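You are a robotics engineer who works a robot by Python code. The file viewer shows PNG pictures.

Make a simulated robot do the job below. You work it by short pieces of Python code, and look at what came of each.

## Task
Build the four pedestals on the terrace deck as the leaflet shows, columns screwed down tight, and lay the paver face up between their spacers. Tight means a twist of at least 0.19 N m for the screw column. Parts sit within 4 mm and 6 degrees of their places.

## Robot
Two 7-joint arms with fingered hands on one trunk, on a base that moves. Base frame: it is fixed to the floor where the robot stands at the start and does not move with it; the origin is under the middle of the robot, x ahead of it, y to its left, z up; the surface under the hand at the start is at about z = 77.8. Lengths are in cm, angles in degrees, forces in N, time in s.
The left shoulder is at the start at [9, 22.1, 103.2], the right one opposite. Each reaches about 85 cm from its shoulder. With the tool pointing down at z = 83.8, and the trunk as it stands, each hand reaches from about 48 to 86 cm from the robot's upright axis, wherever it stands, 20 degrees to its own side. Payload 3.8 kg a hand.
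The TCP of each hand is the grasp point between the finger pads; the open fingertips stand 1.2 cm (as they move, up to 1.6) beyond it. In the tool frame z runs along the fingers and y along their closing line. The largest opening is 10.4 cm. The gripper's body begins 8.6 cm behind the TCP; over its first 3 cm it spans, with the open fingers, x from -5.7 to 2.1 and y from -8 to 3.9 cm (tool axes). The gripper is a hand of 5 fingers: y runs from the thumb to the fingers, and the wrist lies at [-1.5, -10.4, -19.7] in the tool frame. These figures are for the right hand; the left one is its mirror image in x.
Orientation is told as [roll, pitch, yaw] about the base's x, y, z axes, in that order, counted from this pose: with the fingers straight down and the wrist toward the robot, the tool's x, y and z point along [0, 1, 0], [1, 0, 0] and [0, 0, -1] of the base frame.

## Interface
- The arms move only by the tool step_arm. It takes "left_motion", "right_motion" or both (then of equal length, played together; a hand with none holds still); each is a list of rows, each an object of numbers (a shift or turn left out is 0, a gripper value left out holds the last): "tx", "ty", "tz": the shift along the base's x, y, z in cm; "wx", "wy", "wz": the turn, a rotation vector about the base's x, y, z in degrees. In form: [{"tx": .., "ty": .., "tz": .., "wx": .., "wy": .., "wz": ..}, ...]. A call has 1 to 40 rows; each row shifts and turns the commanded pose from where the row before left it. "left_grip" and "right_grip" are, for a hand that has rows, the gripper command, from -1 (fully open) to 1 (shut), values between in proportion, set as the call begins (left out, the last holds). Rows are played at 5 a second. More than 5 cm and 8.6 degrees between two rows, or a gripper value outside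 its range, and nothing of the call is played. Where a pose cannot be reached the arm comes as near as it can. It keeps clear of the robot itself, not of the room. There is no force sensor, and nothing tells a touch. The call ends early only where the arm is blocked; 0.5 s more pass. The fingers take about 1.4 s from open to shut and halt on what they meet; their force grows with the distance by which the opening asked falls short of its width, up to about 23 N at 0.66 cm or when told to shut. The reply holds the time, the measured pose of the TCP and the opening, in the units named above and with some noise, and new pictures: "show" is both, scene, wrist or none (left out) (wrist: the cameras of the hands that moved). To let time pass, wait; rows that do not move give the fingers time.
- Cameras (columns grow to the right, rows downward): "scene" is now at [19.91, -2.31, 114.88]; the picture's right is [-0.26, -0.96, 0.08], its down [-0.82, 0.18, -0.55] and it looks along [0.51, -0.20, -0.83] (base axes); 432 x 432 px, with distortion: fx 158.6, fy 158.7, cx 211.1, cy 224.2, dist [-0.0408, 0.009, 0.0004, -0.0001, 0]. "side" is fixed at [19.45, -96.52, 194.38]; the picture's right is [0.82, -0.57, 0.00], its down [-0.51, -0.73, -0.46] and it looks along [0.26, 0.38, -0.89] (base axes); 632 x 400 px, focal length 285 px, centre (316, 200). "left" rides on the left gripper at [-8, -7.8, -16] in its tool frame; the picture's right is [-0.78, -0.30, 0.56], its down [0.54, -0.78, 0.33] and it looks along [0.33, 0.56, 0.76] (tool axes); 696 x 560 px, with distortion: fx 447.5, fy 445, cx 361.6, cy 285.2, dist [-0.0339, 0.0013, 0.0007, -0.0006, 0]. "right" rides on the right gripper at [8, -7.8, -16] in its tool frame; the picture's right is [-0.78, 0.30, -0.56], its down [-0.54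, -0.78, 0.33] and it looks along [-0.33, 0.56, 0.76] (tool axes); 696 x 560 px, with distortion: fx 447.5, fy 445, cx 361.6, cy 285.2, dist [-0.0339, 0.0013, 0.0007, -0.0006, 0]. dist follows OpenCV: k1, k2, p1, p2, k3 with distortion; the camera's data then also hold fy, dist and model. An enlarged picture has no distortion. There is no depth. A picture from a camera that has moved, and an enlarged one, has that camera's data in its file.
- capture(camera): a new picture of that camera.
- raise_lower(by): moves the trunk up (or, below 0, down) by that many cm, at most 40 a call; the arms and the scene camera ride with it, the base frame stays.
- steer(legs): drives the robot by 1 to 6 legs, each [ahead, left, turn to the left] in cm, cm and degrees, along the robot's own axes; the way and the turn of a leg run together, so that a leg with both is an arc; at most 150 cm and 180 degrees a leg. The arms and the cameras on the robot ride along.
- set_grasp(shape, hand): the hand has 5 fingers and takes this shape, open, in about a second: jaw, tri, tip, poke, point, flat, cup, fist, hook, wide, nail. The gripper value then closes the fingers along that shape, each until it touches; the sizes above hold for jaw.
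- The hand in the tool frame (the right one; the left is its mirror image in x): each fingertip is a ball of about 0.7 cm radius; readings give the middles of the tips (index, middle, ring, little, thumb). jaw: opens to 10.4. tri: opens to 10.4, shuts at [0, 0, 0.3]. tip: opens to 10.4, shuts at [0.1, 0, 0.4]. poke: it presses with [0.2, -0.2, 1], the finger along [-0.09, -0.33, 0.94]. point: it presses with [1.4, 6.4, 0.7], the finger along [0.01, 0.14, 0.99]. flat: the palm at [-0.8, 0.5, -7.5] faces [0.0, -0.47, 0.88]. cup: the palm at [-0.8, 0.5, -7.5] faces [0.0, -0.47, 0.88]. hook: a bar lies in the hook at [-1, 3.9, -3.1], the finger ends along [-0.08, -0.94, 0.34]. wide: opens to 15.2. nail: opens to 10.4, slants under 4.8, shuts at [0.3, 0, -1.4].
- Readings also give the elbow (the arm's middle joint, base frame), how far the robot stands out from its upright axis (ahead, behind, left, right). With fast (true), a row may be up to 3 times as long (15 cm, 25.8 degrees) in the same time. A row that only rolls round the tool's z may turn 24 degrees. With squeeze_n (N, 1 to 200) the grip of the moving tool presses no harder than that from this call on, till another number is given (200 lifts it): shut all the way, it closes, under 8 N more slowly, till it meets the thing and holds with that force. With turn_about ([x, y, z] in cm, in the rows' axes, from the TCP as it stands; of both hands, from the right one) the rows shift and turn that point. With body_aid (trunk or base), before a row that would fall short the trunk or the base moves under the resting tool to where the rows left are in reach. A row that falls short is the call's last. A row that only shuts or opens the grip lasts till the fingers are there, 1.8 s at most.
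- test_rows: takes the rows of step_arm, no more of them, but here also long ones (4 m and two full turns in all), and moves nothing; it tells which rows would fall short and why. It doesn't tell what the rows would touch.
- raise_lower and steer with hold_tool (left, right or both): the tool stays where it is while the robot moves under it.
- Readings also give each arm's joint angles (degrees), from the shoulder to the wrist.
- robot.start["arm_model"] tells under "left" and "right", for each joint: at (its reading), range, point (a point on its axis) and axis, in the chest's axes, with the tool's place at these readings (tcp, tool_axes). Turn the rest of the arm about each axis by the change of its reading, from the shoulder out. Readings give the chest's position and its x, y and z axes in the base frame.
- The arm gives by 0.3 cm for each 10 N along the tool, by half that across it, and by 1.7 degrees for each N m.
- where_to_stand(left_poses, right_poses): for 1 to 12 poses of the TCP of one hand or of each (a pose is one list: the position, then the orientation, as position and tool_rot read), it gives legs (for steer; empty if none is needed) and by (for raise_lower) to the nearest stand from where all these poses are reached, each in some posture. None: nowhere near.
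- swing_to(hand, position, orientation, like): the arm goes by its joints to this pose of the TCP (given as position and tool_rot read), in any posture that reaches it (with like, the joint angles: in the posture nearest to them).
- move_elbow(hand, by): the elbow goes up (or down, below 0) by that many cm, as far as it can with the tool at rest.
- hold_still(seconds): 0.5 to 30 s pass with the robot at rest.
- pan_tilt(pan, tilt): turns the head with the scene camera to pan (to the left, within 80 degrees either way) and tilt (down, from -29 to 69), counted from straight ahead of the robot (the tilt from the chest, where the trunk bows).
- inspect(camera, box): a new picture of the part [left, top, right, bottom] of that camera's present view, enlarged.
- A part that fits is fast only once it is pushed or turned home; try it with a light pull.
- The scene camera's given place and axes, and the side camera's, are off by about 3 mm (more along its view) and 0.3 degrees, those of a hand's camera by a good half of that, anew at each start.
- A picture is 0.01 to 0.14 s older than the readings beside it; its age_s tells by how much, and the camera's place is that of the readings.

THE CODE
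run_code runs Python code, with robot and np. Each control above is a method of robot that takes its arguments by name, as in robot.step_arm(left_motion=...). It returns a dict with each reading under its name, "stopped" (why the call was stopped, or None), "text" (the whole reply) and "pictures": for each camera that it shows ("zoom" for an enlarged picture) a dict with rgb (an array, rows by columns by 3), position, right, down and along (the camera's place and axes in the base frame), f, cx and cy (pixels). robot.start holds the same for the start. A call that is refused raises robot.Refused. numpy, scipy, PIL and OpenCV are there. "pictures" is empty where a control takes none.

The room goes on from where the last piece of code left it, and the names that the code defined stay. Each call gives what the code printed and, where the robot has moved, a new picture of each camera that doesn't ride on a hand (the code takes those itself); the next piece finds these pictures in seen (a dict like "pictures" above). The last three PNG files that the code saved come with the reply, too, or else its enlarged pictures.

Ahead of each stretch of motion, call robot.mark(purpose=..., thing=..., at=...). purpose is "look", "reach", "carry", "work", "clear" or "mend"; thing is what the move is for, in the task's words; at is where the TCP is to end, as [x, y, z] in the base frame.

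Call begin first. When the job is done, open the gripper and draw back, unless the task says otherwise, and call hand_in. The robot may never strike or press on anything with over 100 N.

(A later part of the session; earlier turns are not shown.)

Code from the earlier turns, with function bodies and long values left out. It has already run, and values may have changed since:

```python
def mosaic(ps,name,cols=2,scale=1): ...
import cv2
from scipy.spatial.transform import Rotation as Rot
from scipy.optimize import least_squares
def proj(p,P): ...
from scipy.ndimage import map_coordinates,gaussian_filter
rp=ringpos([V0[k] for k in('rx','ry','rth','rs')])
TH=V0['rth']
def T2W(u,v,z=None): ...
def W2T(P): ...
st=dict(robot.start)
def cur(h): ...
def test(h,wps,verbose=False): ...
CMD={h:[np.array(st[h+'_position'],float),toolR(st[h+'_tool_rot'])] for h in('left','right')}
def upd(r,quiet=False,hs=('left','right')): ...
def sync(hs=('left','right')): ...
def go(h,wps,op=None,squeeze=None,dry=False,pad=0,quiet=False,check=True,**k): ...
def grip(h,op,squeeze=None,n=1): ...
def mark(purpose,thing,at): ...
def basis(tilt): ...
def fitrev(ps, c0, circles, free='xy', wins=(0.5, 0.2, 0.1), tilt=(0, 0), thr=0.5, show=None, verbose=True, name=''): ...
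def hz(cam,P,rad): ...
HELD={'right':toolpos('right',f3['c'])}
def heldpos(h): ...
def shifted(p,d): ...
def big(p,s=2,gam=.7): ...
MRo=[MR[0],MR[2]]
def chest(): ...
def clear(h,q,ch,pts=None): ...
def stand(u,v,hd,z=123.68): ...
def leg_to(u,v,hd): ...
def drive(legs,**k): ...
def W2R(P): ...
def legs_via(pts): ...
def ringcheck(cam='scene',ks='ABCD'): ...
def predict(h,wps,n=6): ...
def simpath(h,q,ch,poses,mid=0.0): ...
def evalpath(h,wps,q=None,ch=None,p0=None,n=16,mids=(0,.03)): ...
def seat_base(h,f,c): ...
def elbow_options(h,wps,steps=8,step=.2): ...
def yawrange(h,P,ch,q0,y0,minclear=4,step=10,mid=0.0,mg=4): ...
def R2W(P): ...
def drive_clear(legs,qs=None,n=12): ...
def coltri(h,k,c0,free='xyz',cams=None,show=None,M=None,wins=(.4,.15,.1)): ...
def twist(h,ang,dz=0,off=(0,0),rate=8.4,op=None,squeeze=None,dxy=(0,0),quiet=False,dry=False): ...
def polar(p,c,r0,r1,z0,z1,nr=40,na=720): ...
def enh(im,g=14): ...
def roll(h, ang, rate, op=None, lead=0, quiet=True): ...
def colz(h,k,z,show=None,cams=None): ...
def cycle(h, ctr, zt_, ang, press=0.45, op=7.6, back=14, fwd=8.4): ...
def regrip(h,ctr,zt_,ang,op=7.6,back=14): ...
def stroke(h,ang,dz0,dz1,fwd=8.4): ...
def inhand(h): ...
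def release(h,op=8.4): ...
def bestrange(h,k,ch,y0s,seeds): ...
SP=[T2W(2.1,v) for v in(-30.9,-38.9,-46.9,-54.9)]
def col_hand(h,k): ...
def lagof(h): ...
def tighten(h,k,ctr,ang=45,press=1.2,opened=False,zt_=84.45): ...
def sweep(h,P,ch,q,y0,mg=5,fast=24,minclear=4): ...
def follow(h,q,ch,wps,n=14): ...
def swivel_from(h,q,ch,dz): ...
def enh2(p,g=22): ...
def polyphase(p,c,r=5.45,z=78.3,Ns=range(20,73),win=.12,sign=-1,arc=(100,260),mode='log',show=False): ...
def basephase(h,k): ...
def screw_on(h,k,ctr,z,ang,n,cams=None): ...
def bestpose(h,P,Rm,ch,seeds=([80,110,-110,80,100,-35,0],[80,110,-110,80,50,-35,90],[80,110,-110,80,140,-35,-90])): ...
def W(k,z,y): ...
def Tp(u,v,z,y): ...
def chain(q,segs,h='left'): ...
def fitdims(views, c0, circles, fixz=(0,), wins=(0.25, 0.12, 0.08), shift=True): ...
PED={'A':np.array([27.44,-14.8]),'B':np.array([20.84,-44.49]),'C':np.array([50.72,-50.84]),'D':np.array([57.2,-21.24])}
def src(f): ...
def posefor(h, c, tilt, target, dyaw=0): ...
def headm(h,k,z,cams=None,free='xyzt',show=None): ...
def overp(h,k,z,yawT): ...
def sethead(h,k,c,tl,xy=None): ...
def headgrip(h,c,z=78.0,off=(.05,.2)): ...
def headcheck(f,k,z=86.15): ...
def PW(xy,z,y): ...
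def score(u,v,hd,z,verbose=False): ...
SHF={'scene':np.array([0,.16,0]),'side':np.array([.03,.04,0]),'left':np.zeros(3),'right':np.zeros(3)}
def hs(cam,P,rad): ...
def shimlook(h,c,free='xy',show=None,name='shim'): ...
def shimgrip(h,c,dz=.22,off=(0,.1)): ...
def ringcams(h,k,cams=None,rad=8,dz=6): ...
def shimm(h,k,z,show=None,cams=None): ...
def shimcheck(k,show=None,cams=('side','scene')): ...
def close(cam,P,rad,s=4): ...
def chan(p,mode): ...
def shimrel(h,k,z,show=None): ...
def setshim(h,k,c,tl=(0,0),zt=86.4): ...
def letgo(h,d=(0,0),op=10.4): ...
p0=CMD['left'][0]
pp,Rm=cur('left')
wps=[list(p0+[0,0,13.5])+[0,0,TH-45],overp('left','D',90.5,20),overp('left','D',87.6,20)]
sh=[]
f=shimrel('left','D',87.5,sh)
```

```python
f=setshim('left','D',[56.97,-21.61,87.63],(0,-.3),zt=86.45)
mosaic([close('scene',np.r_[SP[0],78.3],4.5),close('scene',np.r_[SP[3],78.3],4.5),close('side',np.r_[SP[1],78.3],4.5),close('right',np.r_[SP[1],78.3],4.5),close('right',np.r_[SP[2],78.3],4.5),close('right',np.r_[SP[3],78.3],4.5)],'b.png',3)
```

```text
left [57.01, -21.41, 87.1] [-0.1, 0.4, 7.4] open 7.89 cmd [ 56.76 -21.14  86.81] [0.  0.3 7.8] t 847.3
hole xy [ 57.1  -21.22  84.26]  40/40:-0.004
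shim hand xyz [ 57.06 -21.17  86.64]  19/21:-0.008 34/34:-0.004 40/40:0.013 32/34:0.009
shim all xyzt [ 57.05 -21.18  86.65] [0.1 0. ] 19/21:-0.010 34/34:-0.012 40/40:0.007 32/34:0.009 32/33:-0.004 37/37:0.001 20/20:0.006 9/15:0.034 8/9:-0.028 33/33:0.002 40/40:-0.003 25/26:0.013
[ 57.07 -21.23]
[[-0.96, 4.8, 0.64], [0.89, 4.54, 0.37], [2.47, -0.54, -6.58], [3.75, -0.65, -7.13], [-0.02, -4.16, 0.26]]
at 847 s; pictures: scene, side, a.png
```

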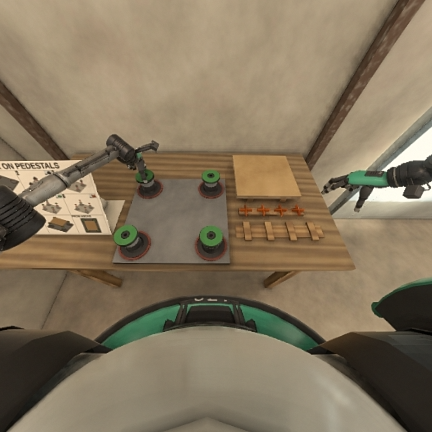

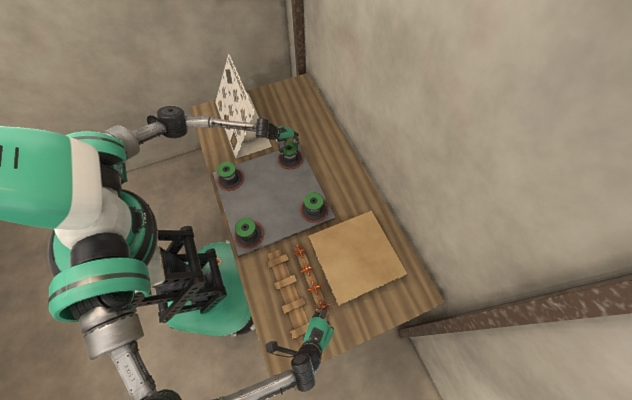

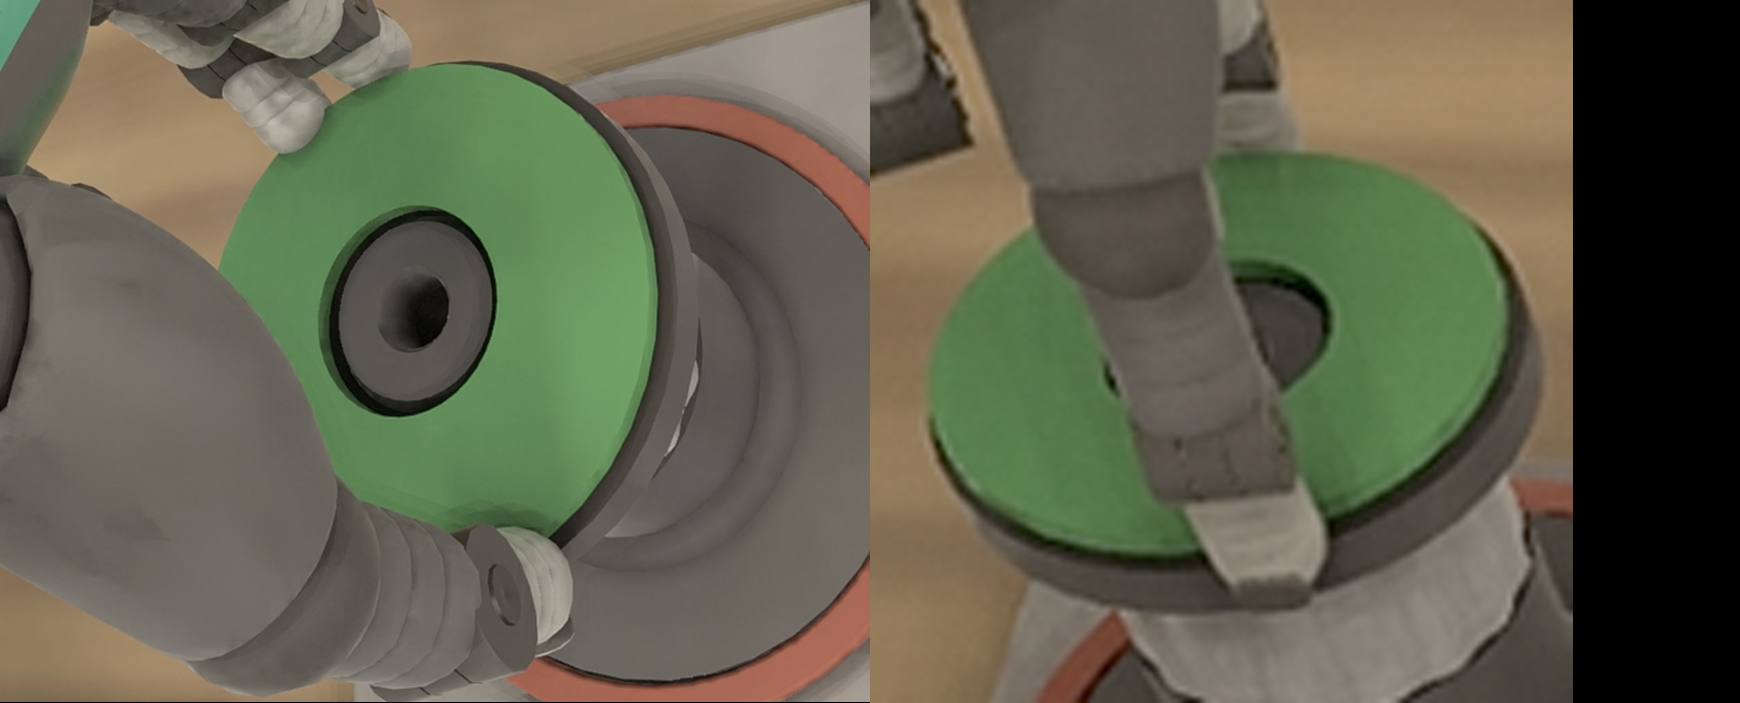

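View /workdir/runs/start0/b.png

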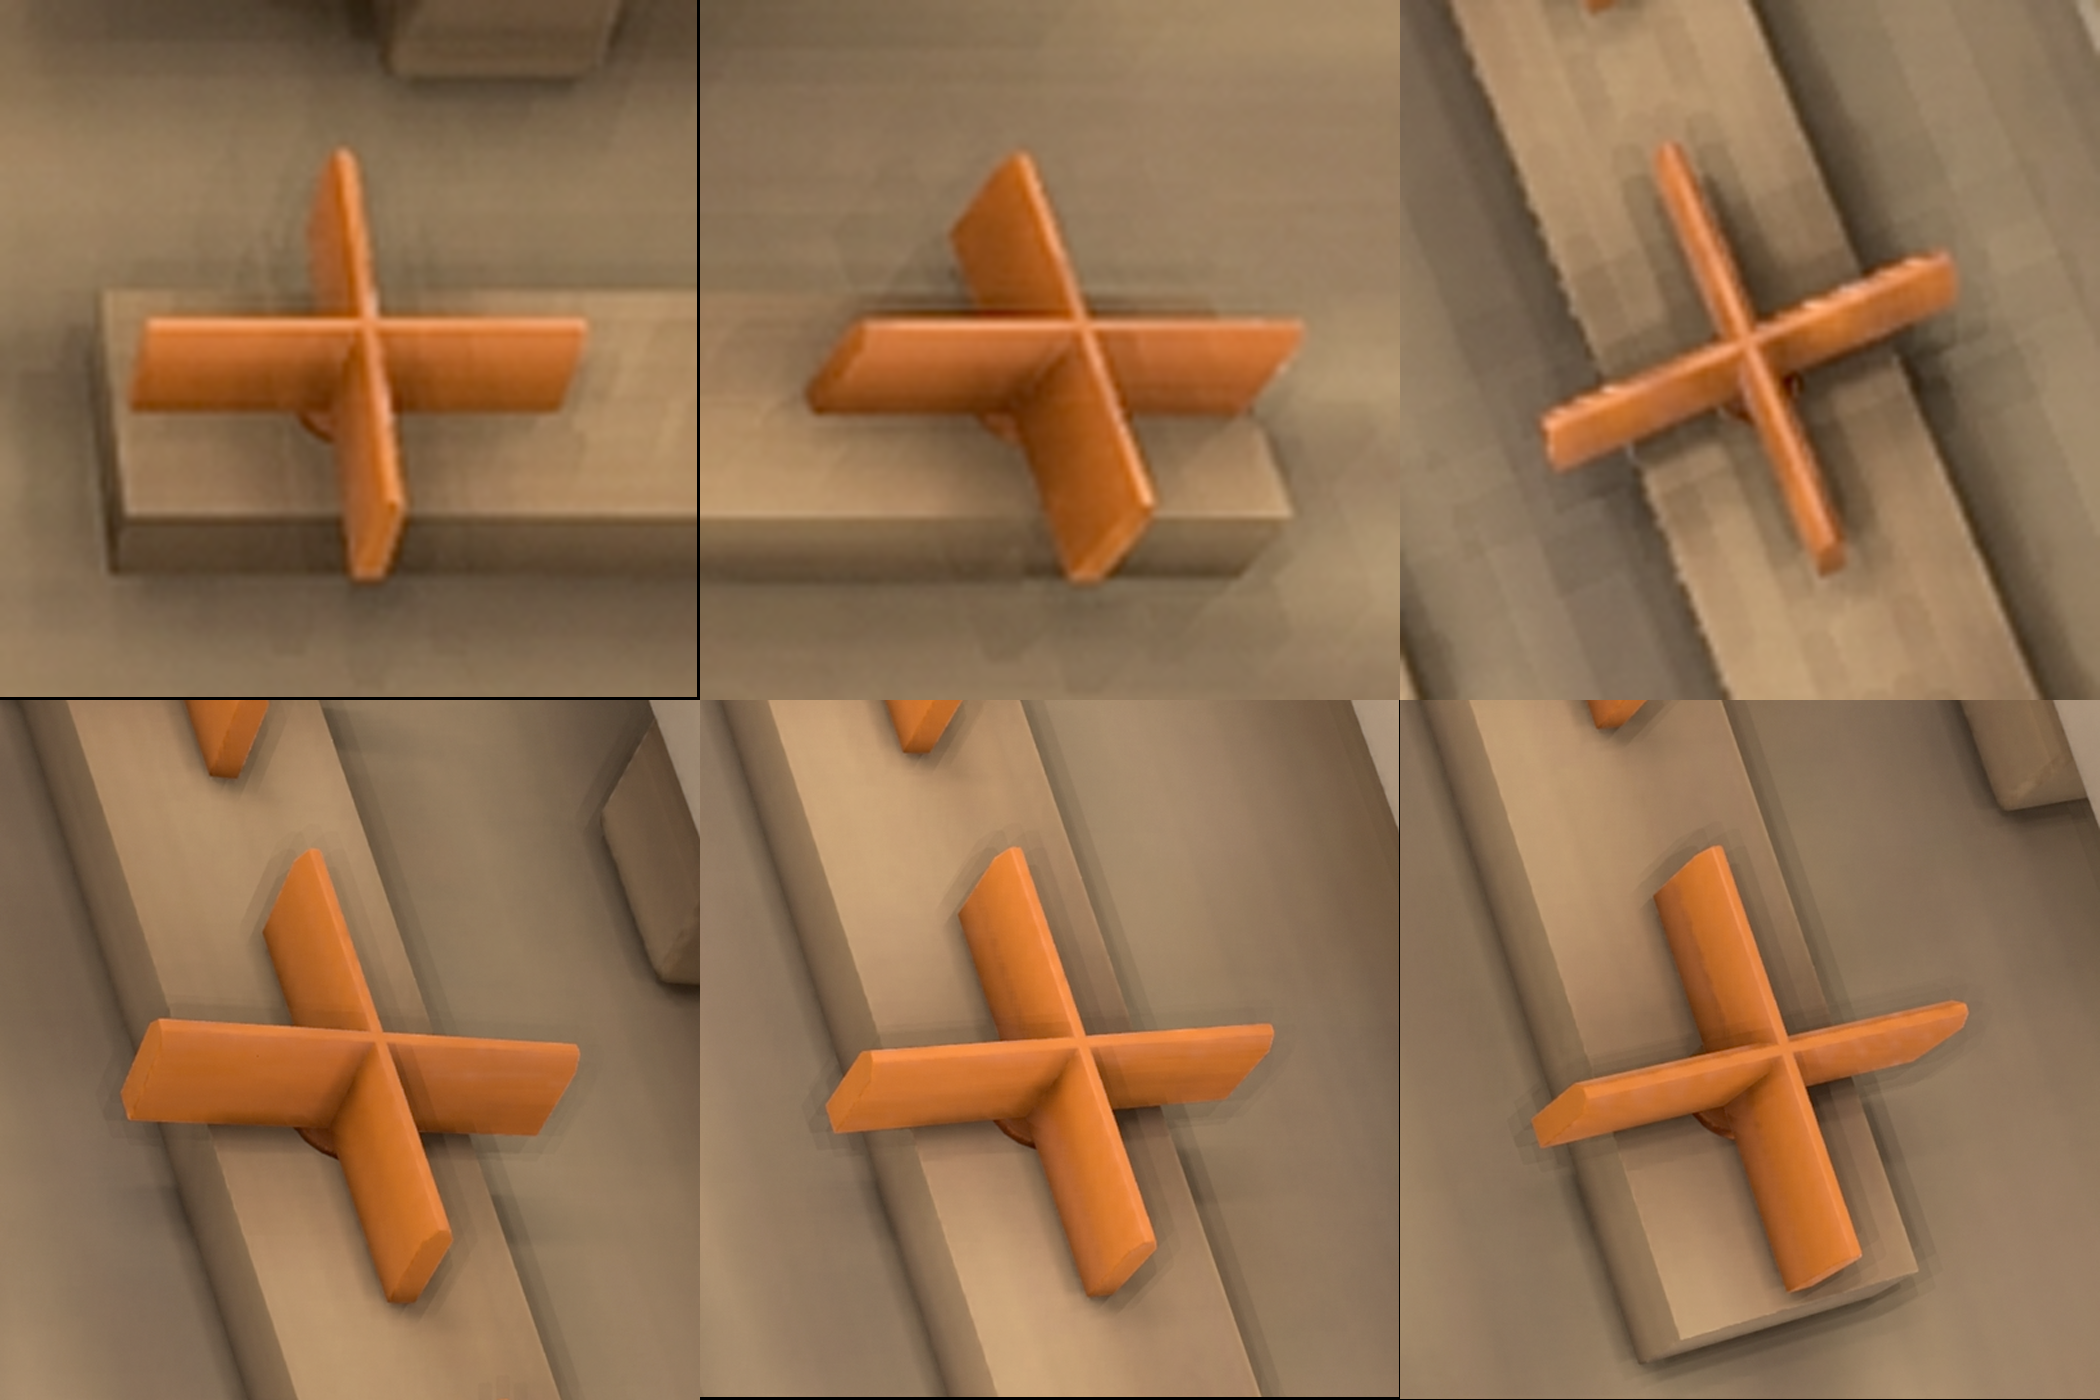

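```python
from scipy.spatial import ConvexHull
DIM=dict(L=2.9,t=.4,H=1.5,tw=.15,hc=.4,pr=.55,pl=1.0)
def spverts(D,pin=False):
    # origin: middle of the cross's underside
    sec=[(-D['t']/2,0),(D['t']/2,0),(D['t']/2,D['H']-D['hc']),(D['tw']/2,D['H']),(-D['tw']/2,D['H']),(-D['t']/2,D['H']-D['hc'])]
    a=np.array([[s*D['L'],y,z] for s in(-1,1) for y,z in sec]);out=[a,a[:,[1,0,2]]]
    if pin: out.append(np.array([[D['pr']*np.cos(t),D['pr']*np.sin(t),z] for z in(0,-D['pl']) for t in np.linspace(0,2*np.pi,16,endpoint=False)]))
    return out
def spR(yaw,tilt): return basis(tilt)@Rot.from_euler('z',TH+yaw,degrees=True).as_matrix()
def fitsp(ps,c0,yaw=0.,tilt=(0,0),free='xyzw',dims=(),pin=False,wins=(.5,.25,.12,.08),show=None,name='spacer',verbose=True,thr=1.0,D=None):
    if isinstance(ps,dict): ps=[ps]
    D=dict(D or DIM);c=np.array(c0,float);tilt=np.array(tilt,float)
    gs=[gaussian_filter(p['rgb'][...,0].astype(float)-p['rgb'][...,1],1.0) for p in ps]
    def un(x):
        cc=c.copy();cc[:2]=x[:2];i=2;yy=yaw;tt=tilt;DD=dict(D)
        if 'z' in free: cc[2]=x[i];i+=1
        if 'w' in free: yy=x[i];i+=1
        if 't' in free: tt=x[i:i+2];i+=2
        for k in dims: DD[k]=x[i];i+=1
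        return cc,yy,np.array(tt),DD
    def pv(p,cc,yy,tt,DD): return [proj(p,cc+V@spR(yy,tt).T) for V in spverts(DD,pin)]
    for win in wins:
        E=[]
        for j,(p,g) in enumerate(zip(ps,gs)):
            U=pv(p,c,yaw,tilt,D);sc=p['f']/((c-p['position'])@np.array(p['along']));Hs=[ConvexHull(u) for u in U];H_,W_=g.shape
            for k,(u,hl) in enumerate(zip(U,Hs)):
                for (a,b),eq in zip(hl.simplices,hl.equations):
                    ln=np.linalg.norm(u[a]-u[b])/sc;n=eq[:2];m=int(ln/.12+.6)
                    for s in (np.arange(m)+.5)/max(m,1):
                        x=u[a]+(u[b]-u[a])*s
                        if any(((h2.equations[:,:2]@x+h2.equations[:,2]).max()<.08*sc) for kk,h2 in enumerate(Hs) if kk!=k): continue
                        ts=np.linspace(-win,win,41)*sc;xy=x+np.outer(ts,n)
                        if xy.min()<2 or xy[:,0].max()>W_-3 or xy[:,1].max()>H_-3: continue
                        v=map_coordinates(g,[xy[:,1],xy[:,0]],order=1);dd=gaussian_filter(-np.gradient(v)/(ts[1]-ts[0]),1.);i=int(np.argmax(dd))
                        if i<2 or i>38 or dd[i]<thr or v[:i+1].max()<35: continue
                        lo=hi=i
                        while lo>0 and dd[lo-1]>dd[i]*.6: lo-=1
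                        while hi<40 and dd[hi+1]>dd[i]*.6: hi+=1
                        w=dd[lo:hi+1]-dd[i]*.6;E.append((j,k,a,b,s,n,(xy[lo:hi+1]*w[:,None]).sum(0)/w.sum(),sc))
        J=np.array([e[0] for e in E]);K=np.array([e[1] for e in E]);A=np.array([e[2] for e in E]);B=np.array([e[3] for e in E]);S_=np.array([e[4] for e in E]);N=np.array([e[5] for e in E]);X=np.array([e[6] for e in E]);SC=np.array([e[7] for e in E])
        def f(x):
            a=un(x);r=np.zeros(len(E))
            for j,p in enumerate(ps):
                for k,u in enumerate(pv(p,*a)):
                    m=(J==j)&(K==k)
                    if m.any(): r[m]=((X[m]-u[A[m]]-(u[B[m]]-u[A[m]])*S_[m,None])*N[m]).sum(1)/SC[m]
            return np.r_[r,[(a[3][k]-D[k])*.05 for k in dims]]
        x0=list(c[:2])+([c[2]] if 'z' in free else [])+([yaw] if 'w' in free else [])+(list(tilt) if 't' in free else [])+[D[k] for k in dims]
        s=least_squares(f,x0,loss='cauchy',f_scale=max(.015,win/8));r=f(s.x)[:len(E)];c,yaw,tilt,D=un(s.x)
    ok=abs(r)<.04
    if verbose: print(name,free,c.round(2),'yaw',round(yaw,1),tilt.round(1) if 't' in free else '',{k:round(D[k],3) for k in dims} if dims else '',' '.join('%d/%d:%.3f'%((ok&(J==j)).sum(),(J==j).sum(),np.median(r[J==j]) if (J==j).any() else 0) for j in range(len(ps))))
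    if show is not None:
        for j,p in enumerate(ps):
            U=pv(p,c,yaw,tilt,D);al=np.vstack(U);mid=al.mean(0);sc=p['f']/((c-p['position'])@np.array(p['along']));rr=4.3*sc;k_=600/(2*rr)
            im=cv2.warpAffine((255*(p['rgb']/255.)**.75).astype(np.uint8),np.array([[k_,0,300-k_*mid[0]],[0,k_,300-k_*mid[1]]]),(600,600),flags=cv2.INTER_CUBIC)
            T_=lambda u:np.round((u-mid)*k_+300).astype(np.int32)
            for u in U: cv2.polylines(im,[T_(u[ConvexHull(u).vertices])],True,(0,255,255),1)
            for x in X[ok&(J==j)]: cv2.circle(im,tuple(int(v) for v in T_(x)),2,(255,255,0),-1)
            show.append(im)
    return dict(c=c,yaw=yaw,tilt=tilt,D=D,ps=ps)
sh=[];F=[]
for i in range(4):
    ps=[hs(c,np.r_[SP[i],78.3],4.5) for c in ('scene','side')]
    f=fitsp(ps,np.r_[SP[i],77.4],free='xyzw',wins=(.7,.4,.25,.12));F.append(f)
    pr_=hs('right',np.r_[SP[i],78.3],4.5)
    g=fitsp(pr_,f['c'],f['yaw'],free='xyw',name=' right')
    ps.append(shifted(pr_,f['c']-g['c']))
    f=fitsp(ps,f['c'],f['yaw'],free='xyzw',dims=('L','t','H','tw','hc'),wins=(.25,.15,.1,.08),show=sh if i in(1,3) else None);F[-1]=f;print(W2T(f['c'][:2]).round(2))
mosaic(sh,'a.png',3)
```

```text
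spacer xyzw [ 34.45 -63.47  77.61] yaw -0.0   122/157:0.007 125/181:-0.008
 right xyw [ 34.44 -63.89  77.61] yaw -0.2   83/110:0.001
spacer xyzw [ 34.47 -63.45  77.42] yaw 0.1  {'L': np.float64(2.78), 't': np.float64(0.348), 'H': np.float64(1.654), 'tw': np.float64(0.188), 'hc': np.float64(0.133)} 167/167:-0.002 183/183:0.002 176/179:-0.000
[  2.01 -30.91]
spacer xyzw [ 32.77 -71.24  77.56] yaw -0.0   123/160:0.013 137/182:-0.005
 right xyw [ 32.82 -71.6   77.56] yaw -0.0   74/107:0.002
spacer xyzw [ 32.77 -71.24  77.39] yaw 0.0  {'L': np.float64(2.789), 't': np.float64(0.342), 'H': np.float64(1.636), 'tw': np.float64(-0.005), 'hc': np.float64(0.093)} 161/161:-0.002 184/185:-0.001 177/178:0.005
[  2.   -38.88]
spacer xyzw [ 31.09 -79.03  77.6 ] yaw -0.2   90/150:0.008 168/182:-0.007
 right xyw [ 31.13 -79.38  77.6 ] yaw 0.0   77/137:0.006
spacer xyzw [ 31.09 -79.04  77.42] yaw 0.0  {'L': np.float64(2.781), 't': np.float64(0.356), 'H': np.float64(1.676), 'tw': np.float64(0.161), 'hc': np.float64(0.191)} 155/155:-0.001 190/190:-0.002 179/180:0.002
[  2.01 -46.86]
spacer xyzw [ 29.39 -86.81  77.63] yaw -0.2   85/139:0.005 96/126:0.003
 right xyw [ 29.44 -87.16  77.63] yaw 0.6   99/150:0.015
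spacer xyzw [ 29.4  -86.82  77.46] yaw -0.0  {'L': np.float64(2.78), 't': np.float64(0.375), 'H': np.float64(1.645), 'tw': np.float64(0.175), 'hc': np.float64(0.154)} 158/158:0.000 123/126:-0.000 180/182:0.000
[  1.99 -54.82]
at 847 s; pictures: a.png
```

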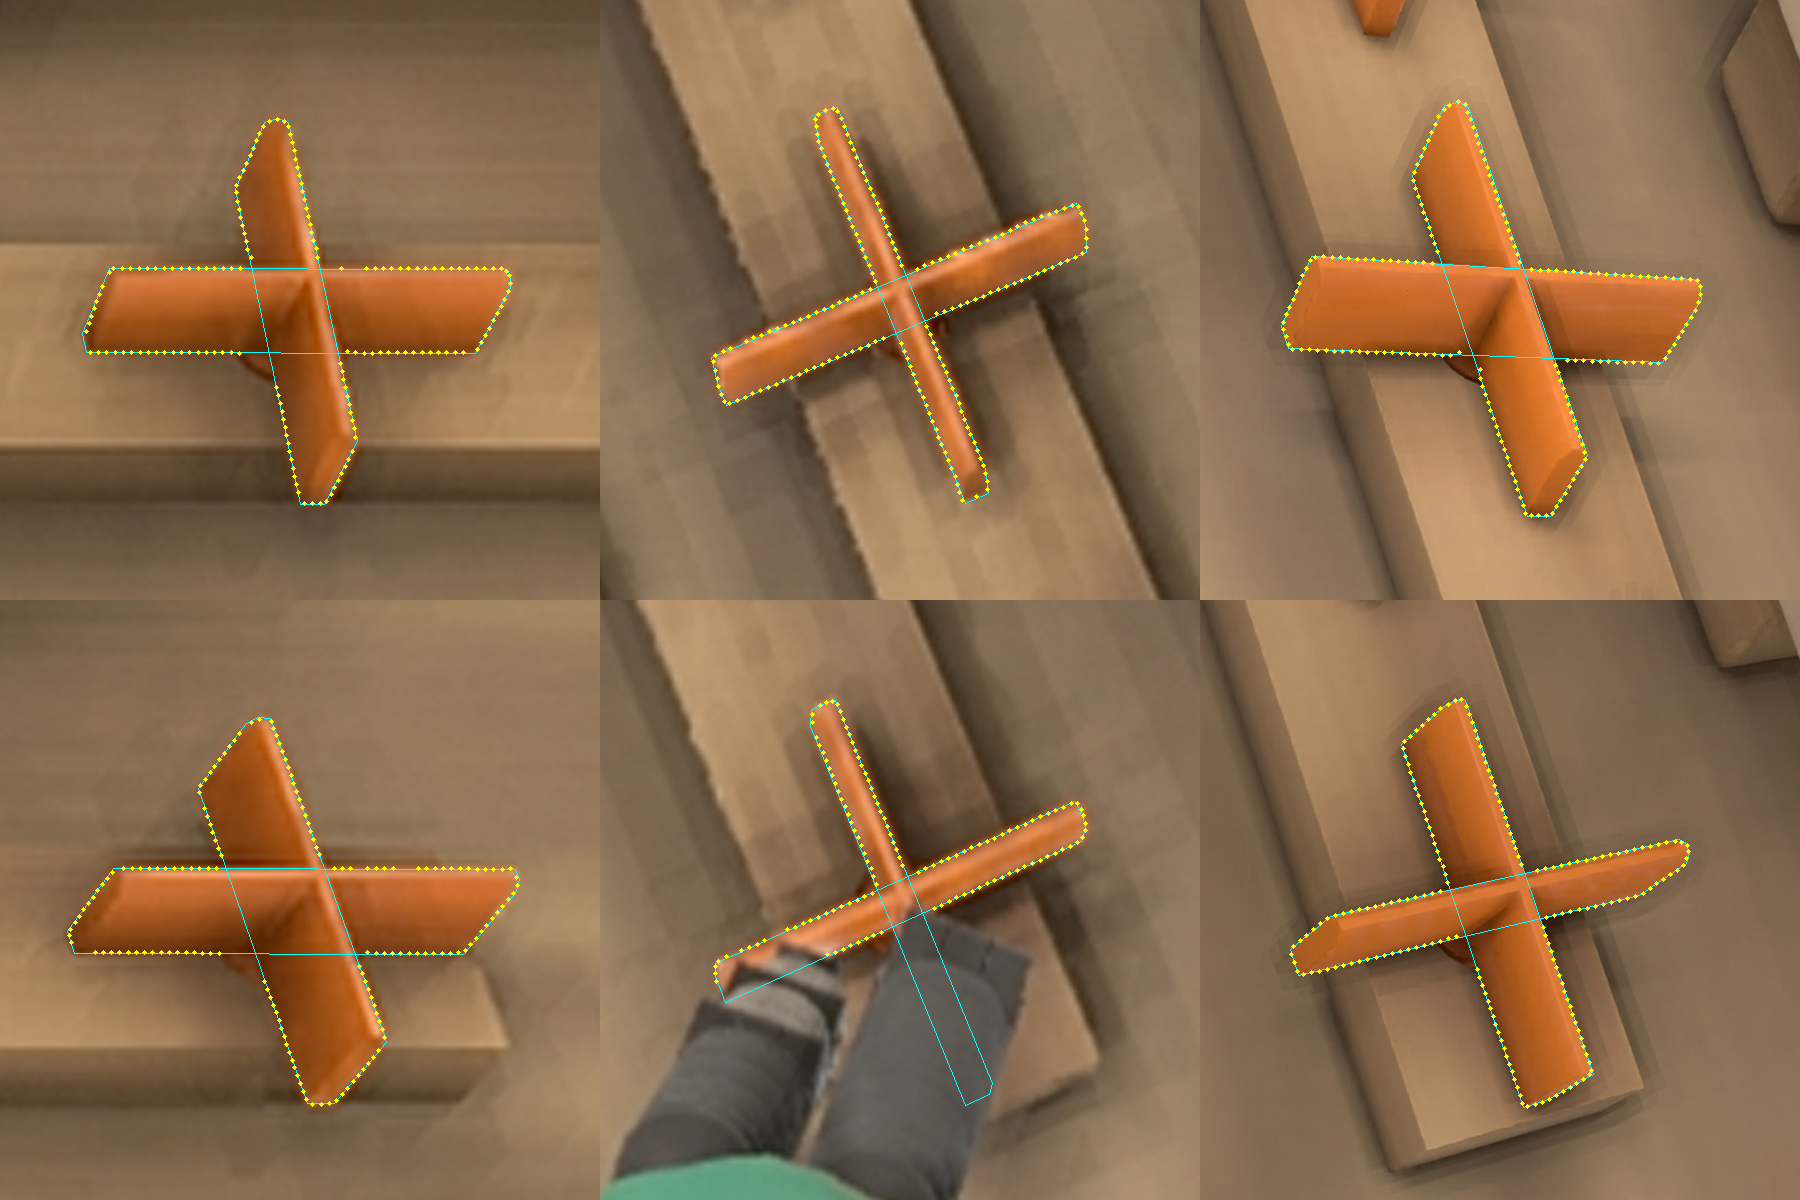

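View /workdir/runs/start0/a.png

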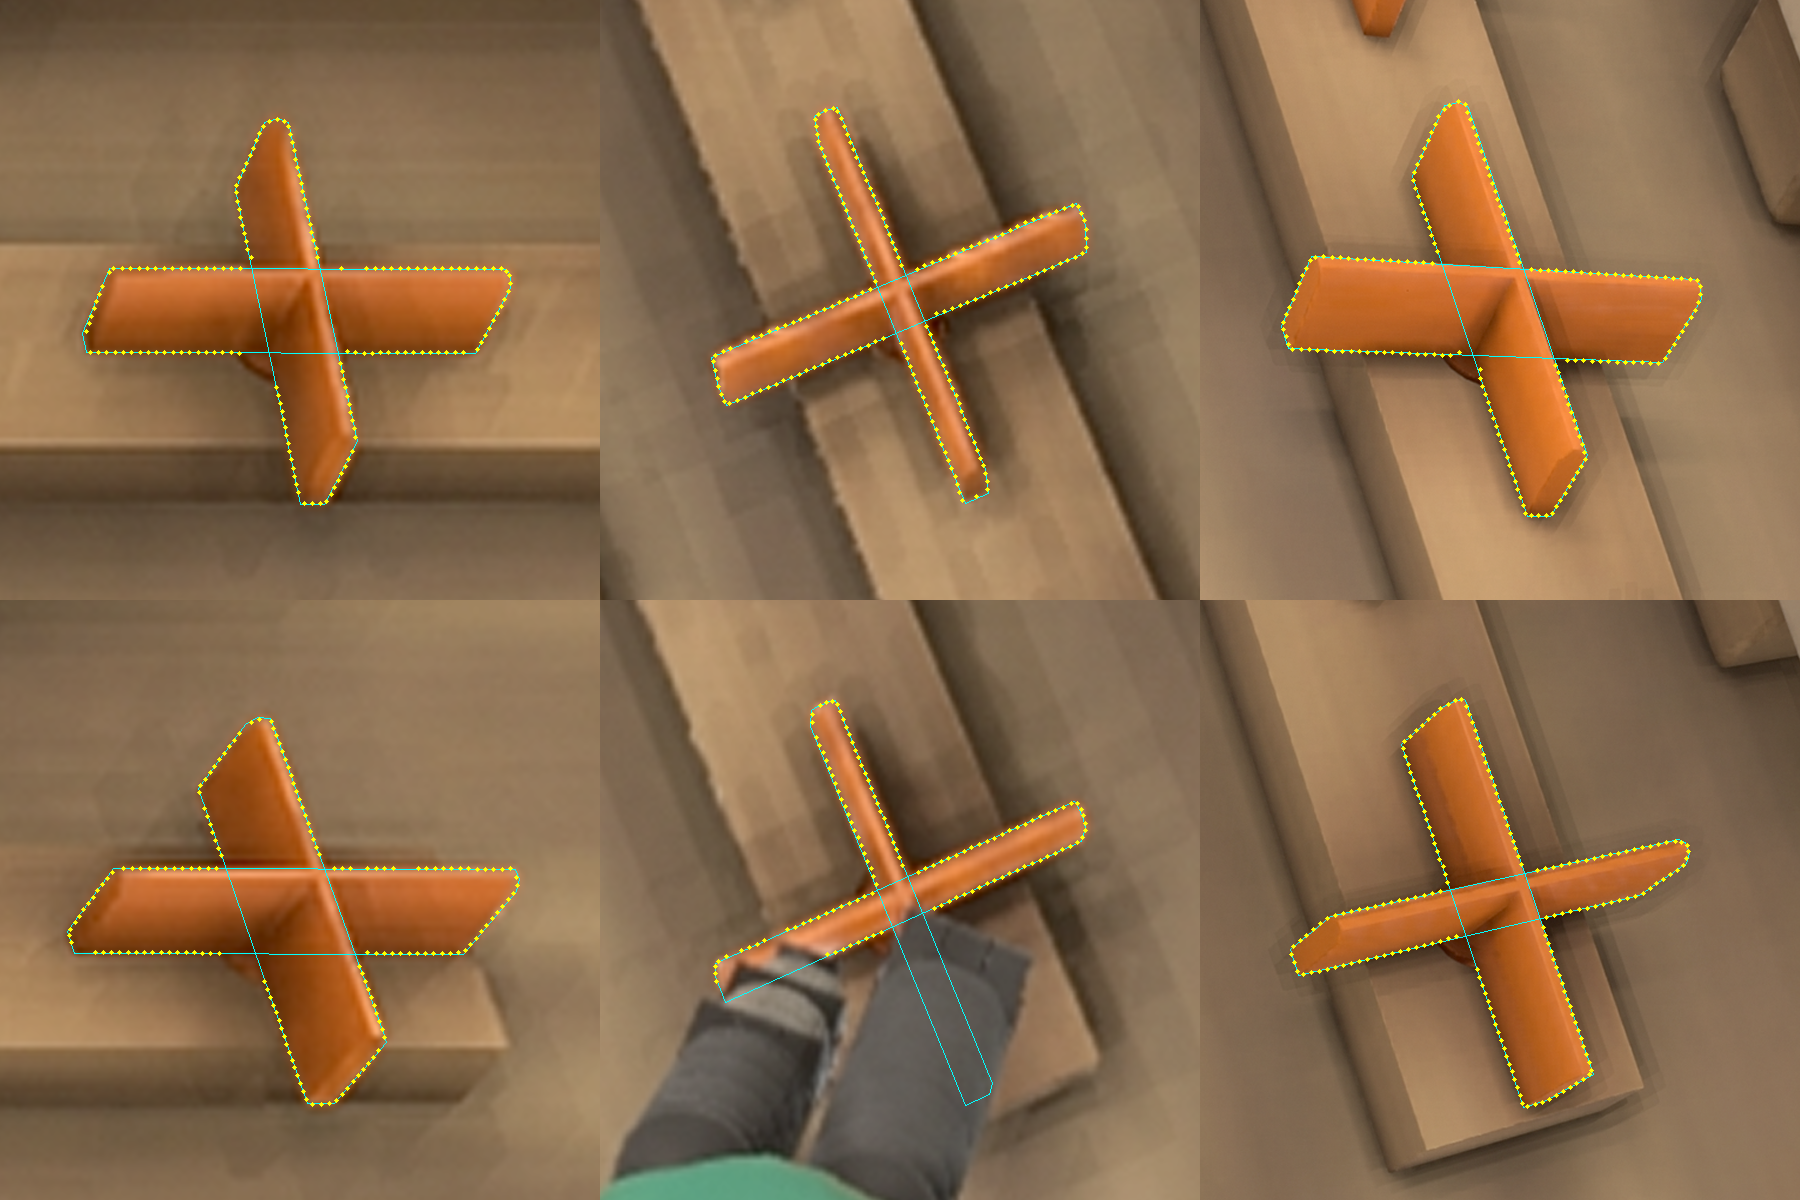

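```python
DIM.update(L=2.785,t=.36,H=1.65,tw=.17,hc=.15)
SP=[T2W(2.0,v) for v in np.linspace(-30.91,-54.82,4)];ZS=77.42
for S in ((-49,-20,0),(-48,-22,0),(-48,-25,0),(-47,-28,0)):
    ch=stand(*S,123.8);print(S)
    q=np.array(st['left_joint angles']);segs=[];prev=PW(PED['D'],92,20)
    for nm,src_,k,yk in (('sp0',SP[0],'D',45),('sp1',SP[1],'A',-45)):
        up=list(prev);up[2]=92
        segs+=[(nm,[up,PW(src_,92,-45),PW(src_,78.7,-45)]),(k,[PW(src_,92,-45),PW(PED[k],92,yk),PW(PED[k],87.8,yk)])];prev=segs[-1][1][-1]
    chain(q,segs,'left')
    q=np.array(st['right_joint angles']);segs=[];prev=Tp(-4,-62,93,45)
    for nm,src_,k,yk in (('sp2',SP[2],'C',45),('sp3',SP[3],'B',45)):
        up=list(prev);up[2]=92
        segs+=[(nm,[up,PW(src_,92,45),PW(src_,78.7,45)]),(k,[PW(src_,92,45),PW(PED[k],92,yk),PW(PED[k],87.8,yk)])];prev=segs[-1][1][-1]
    chain(q,segs,'right')
ch=chest()
```

```text
(-49, -20, 0)
   sp0 err 0.0 (9.8, 'hand') margin 32 [ 60.   9. -86.  68.  45. -41.  24.]
   D err 0.0 (9.7, 'hand') margin 33 [ 66.  39. -70.  64.  34. -70.  76.]
   sp1 err 0.0 (9.6, 'hand') margin 16 [ 61.  -7. -87.  50.  46. -40.  23.]
   A err 0.0 (12.0, 'hand') margin 16 [ 58. 100. -88. 119. 109. -27. -46.]
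   sp2 err 0.0 (68.5, 'hand') margin 47 [ 31.  51. -44.  82.  79. -45. -36.]
   C err 0.0 (39.0, 'cam') margin 22 [ 65.  -1. -56.  40.  56. -51. -16.]
   sp3 err 0.0 (39.0, 'cam') margin 23 [ 30.  54. -39.  73.  90. -49. -52.]
   B err 0.0 (37.9, 'hand') margin 15 [ 33.  29. -65. 123.  23. -73.  30.]
(-48, -22, 0)
   sp0 err 0.0 (10.1, 'hand') margin 37 [ 59.  14. -86.  74.  43. -42.  26.]
   D err 0.0 (9.7, 'hand') margin 37 [ 64.  43. -70.  66.  35. -69.  76.]
   sp1 err 0.0 (9.6, 'hand') margin 22 [ 60.  -1. -87.  59.  43. -42.  27.]
   A err 0.0 (12.0, 'hand') margin 15 [ 60. 103. -90. 118. 116. -28. -54.]
   sp2 err 0.0 (68.5, 'hand') margin 42 [ 30.  51. -45.  86.  75. -45. -31.]
   C err 0.0 (39.0, 'cam') margin 21 [ 64.  -2. -56.  42.  53. -52. -12.]
   sp3 err 0.0 (39.0, 'cam') margin 21 [ 28.  55. -39.  79.  87. -47. -47.]
   B err 0.0 (37.9, 'hand') margin 15 [ 32.  26. -66. 122.  20. -75.  31.]
(-48, -25, 0)
   sp0 err 0.0 (10.7, 'hand') margin 42 [ 58.  19. -85.  78.  44. -42.  24.]
   D err 0.0 (9.7, 'hand') margin 43 [ 64.  45. -69.  64.  36. -66.  73.]
   sp1 err 0.0 (9.6, 'hand') margin 28 [ 60.   5. -87.  65.  43. -42.  27.]
   A err 0.0 (12.0, 'hand') margin 17 [ 61. 104. -91. 113. 123. -31. -64.]
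   sp2 err 0.0 (68.5, 'hand') margin 40 [ 31.  49. -46.  88.  69. -45. -25.]
   C err 0.0 (39.0, 'cam') margin 14 [ 66.  -9. -56.  33.  53. -49. -14.]
   sp3 err 0.0 (39.0, 'cam') margin 15 [ 28.  54. -41.  82.  83. -46. -41.]
   B err 0.0 (37.9, 'hand') margin 17 [ 34.  20. -69. 118.  18. -76.  33.]
(-47, -28, 0)
   sp0 err 0.0 (11.1, 'hand') margin 41 [ 57.  25. -84.  84.  44. -42.  24.]
   D err 0.0 (9.7, 'hand') margin 40 [ 63.  48. -68.  65.  38. -64.  70.]
   sp1 err 0.0 (9.6, 'hand') margin 35 [ 59.  12. -86.  74.  41. -43.  28.]
   A err 0.0 (12.0, 'hand') margin 17 [ 63. 106. -94. 110. 130. -34. -72.]
   sp2 err 0.0 (68.5, 'hand') margin 35 [ 30.  48. -48.  92.  63. -45. -19.]
   C err 0.0 (39.0, 'cam') margin 10 [ 67. -13. -56.  29.  51. -48. -12.]
   sp3 err 0.0 (39.0, 'cam') margin 10 [ 27.  54. -42.  87.  77. -45. -34.]
   B err 0.0 (37.9, 'hand') margin 18 [ 35.  15. -71. 115.  15. -78.  35.]
at 847 s; pictures: none, as the robot has not moved
```

```python
mark('clear','shim',PW(PED['D'],92,20))
letgo('left',(0,-.02))
mark('reach','spacer',PW(SP[0],78.8,-45))
go('left',[list(CMD['left'][0]+[0,0,6])+[0,0,TH+20],Tp(6,-8,94,-20),Tp(.5,-25.9,90,-45)],v=4,blend=3.5)
legs=legs_via([(-48.8,-20.5,0)]);print(legs);drive(legs)
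r=upd(robot.set_grasp(shape='tip',hand='left'),quiet=True);print(st['left_fingertips'],st['left_opening'])
def realign():
    for cam in ('scene','side'):
        ds=[]
        for k in 'ABCD':
            ct=np.r_[rp[k],78.17];p=hz(cam,ct+[0,0,4],8)
            try:
                f=fitrev(p,ct,MRo,'xy',wins=(.6,.25,.1),verbose=False);n=sum(len(x[2]) for x in f['inl']);print(cam,k,(ct-f['c']).round(2),n)
                if n>50: ds.append(ct-f['c'])
            except Exception as e: print(cam,k,e)
        SHF[cam]=np.median(ds,0);print(cam,SHF[cam].round(2))
realign()
mosaic([close(c,np.r_[PED['D'],86.3],5) for c in ('scene','side')]+[big(hz('left',np.r_[SP[0],78.3],8),1.2)],'a.png',3)
```

```text
left [56.83, -21.45, 87.01] [0.0, 0.6, 7.4] open 10.37 cmd [ 56.76 -21.16  86.93] [0.  0.3 7.8] t 849.3
left [34.07, -58.45, 89.89] [0.0, 0.6, -57.5] open 10.36 cmd [ 34.05 -58.23  90.  ] [  0.    0.  -57.2] t 852.9
[[1.5, -5.1, 0.0]]
robot [-12.96, -42.59, -12.1] T [-48.8 -20.5] 0.1 chest [-14.36, -42.22, 123.83] t 854.5
  left [34.56, -63.69, 89.96] [0.0, 0.3, -57.6] [69.0, 14.8, -82.3, 82.7, 51.1, -54.4, 26.6]
  right [22.44, -97.76, 93.06] [0.3, 0.0, 32.6] [25.7, 78.8, -29.6, 81.5, 112.1, -59.1, -58.7]
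[[0.05, 5.42, 0.42], [0.95, -0.46, -4.16], [2.59, -0.67, -5.56], [3.55, -0.72, -6.23], [-0.07, -5.99, 0.2]] 10.0
scene A [0.01 0.21 0.  ] 62
scene B [-0.03  0.17  0.  ] 61
scene C [-0.01  0.16  0.  ] 69
scene D [-0.01  0.18  0.  ] 47
scene [-0.01  0.17  0.  ]
side A [0.02 0.02 0.  ] 57
side B [0.01 0.05 0.  ] 49
side C [0.04 0.04 0.  ] 63
side D [0.05 0.06 0.  ] 68
side [0.04 0.04 0.  ]
at 855 s; pictures: scene, side
```

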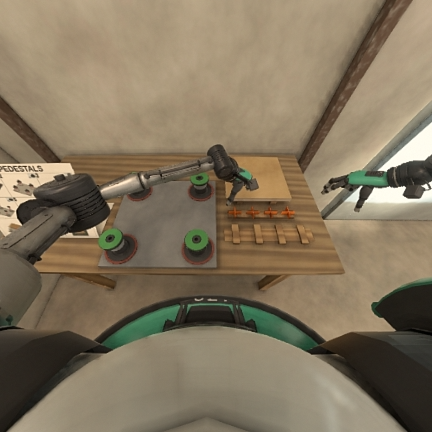

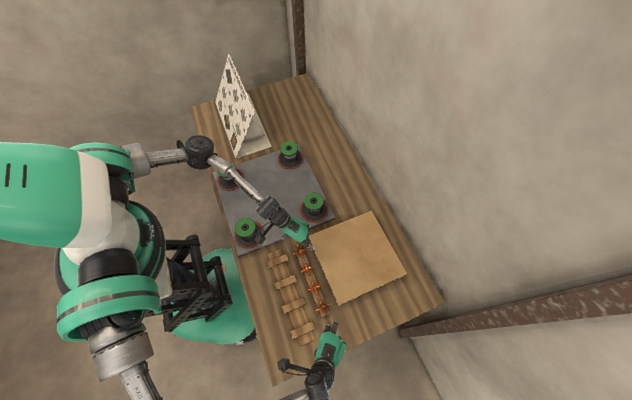

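View /workdir/runs/start0/a.png

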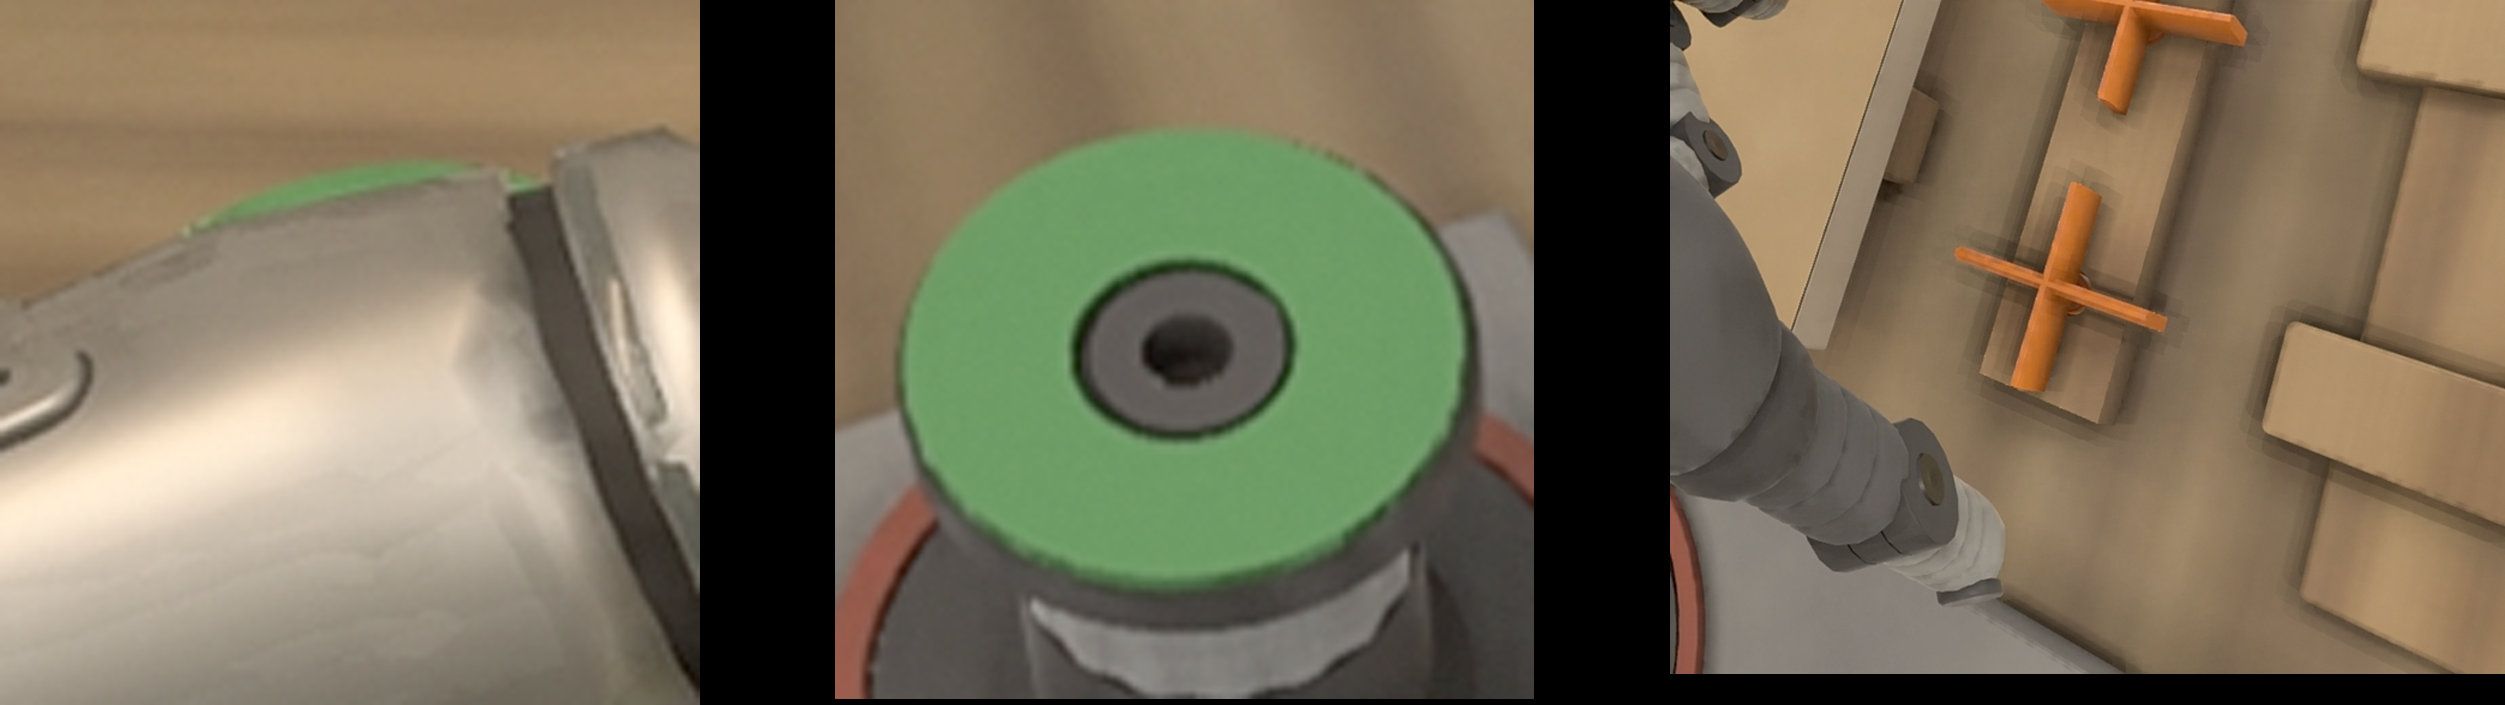

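```python
sync(('left',))
go('left',[PW(SP[0]+[.15,-.15],81.3,-45)],op=3.4,v=1.6,pad=2)
print(st['left_fingertips'])
def splook(h,c,yaw=0.,free='xyw',show=None,name='spacer',**k):
    p=hz(h,np.array(c)+[0,0,.8],4.5);return fitsp(p,c,yaw,free=free,show=show,name=name,**k)
sh=[];f=splook('left',np.r_[SP[0]+[.15,-.15],ZS],show=sh);g=splook('left',f['c'],f['yaw'],'xyzw')
mosaic(sh+[close('scene',np.r_[SP[0],81],7),close('side',np.r_[SP[0],81],7)],'a.png',3)
```

```text
left [34.54, -63.65, 81.27] [0.3, 0.1, -57.0] open 3.54 cmd [ 34.61 -63.6   81.3 ] [  0.    0.  -57.2] t 858.0
[[-0.03, 2.42, 0.39], [0.87, -0.37, -4.72], [2.59, -0.67, -5.56], [3.55, -0.72, -6.23], [0.07, -2.48, 0.25]]
spacer xyw [ 34.77 -63.59  77.42] yaw -0.2   138/153:0.012
spacer xyzw [ 34.66 -63.56  77.6 ] yaw -0.1   132/151:0.006
at 858 s; pictures: scene, side
```

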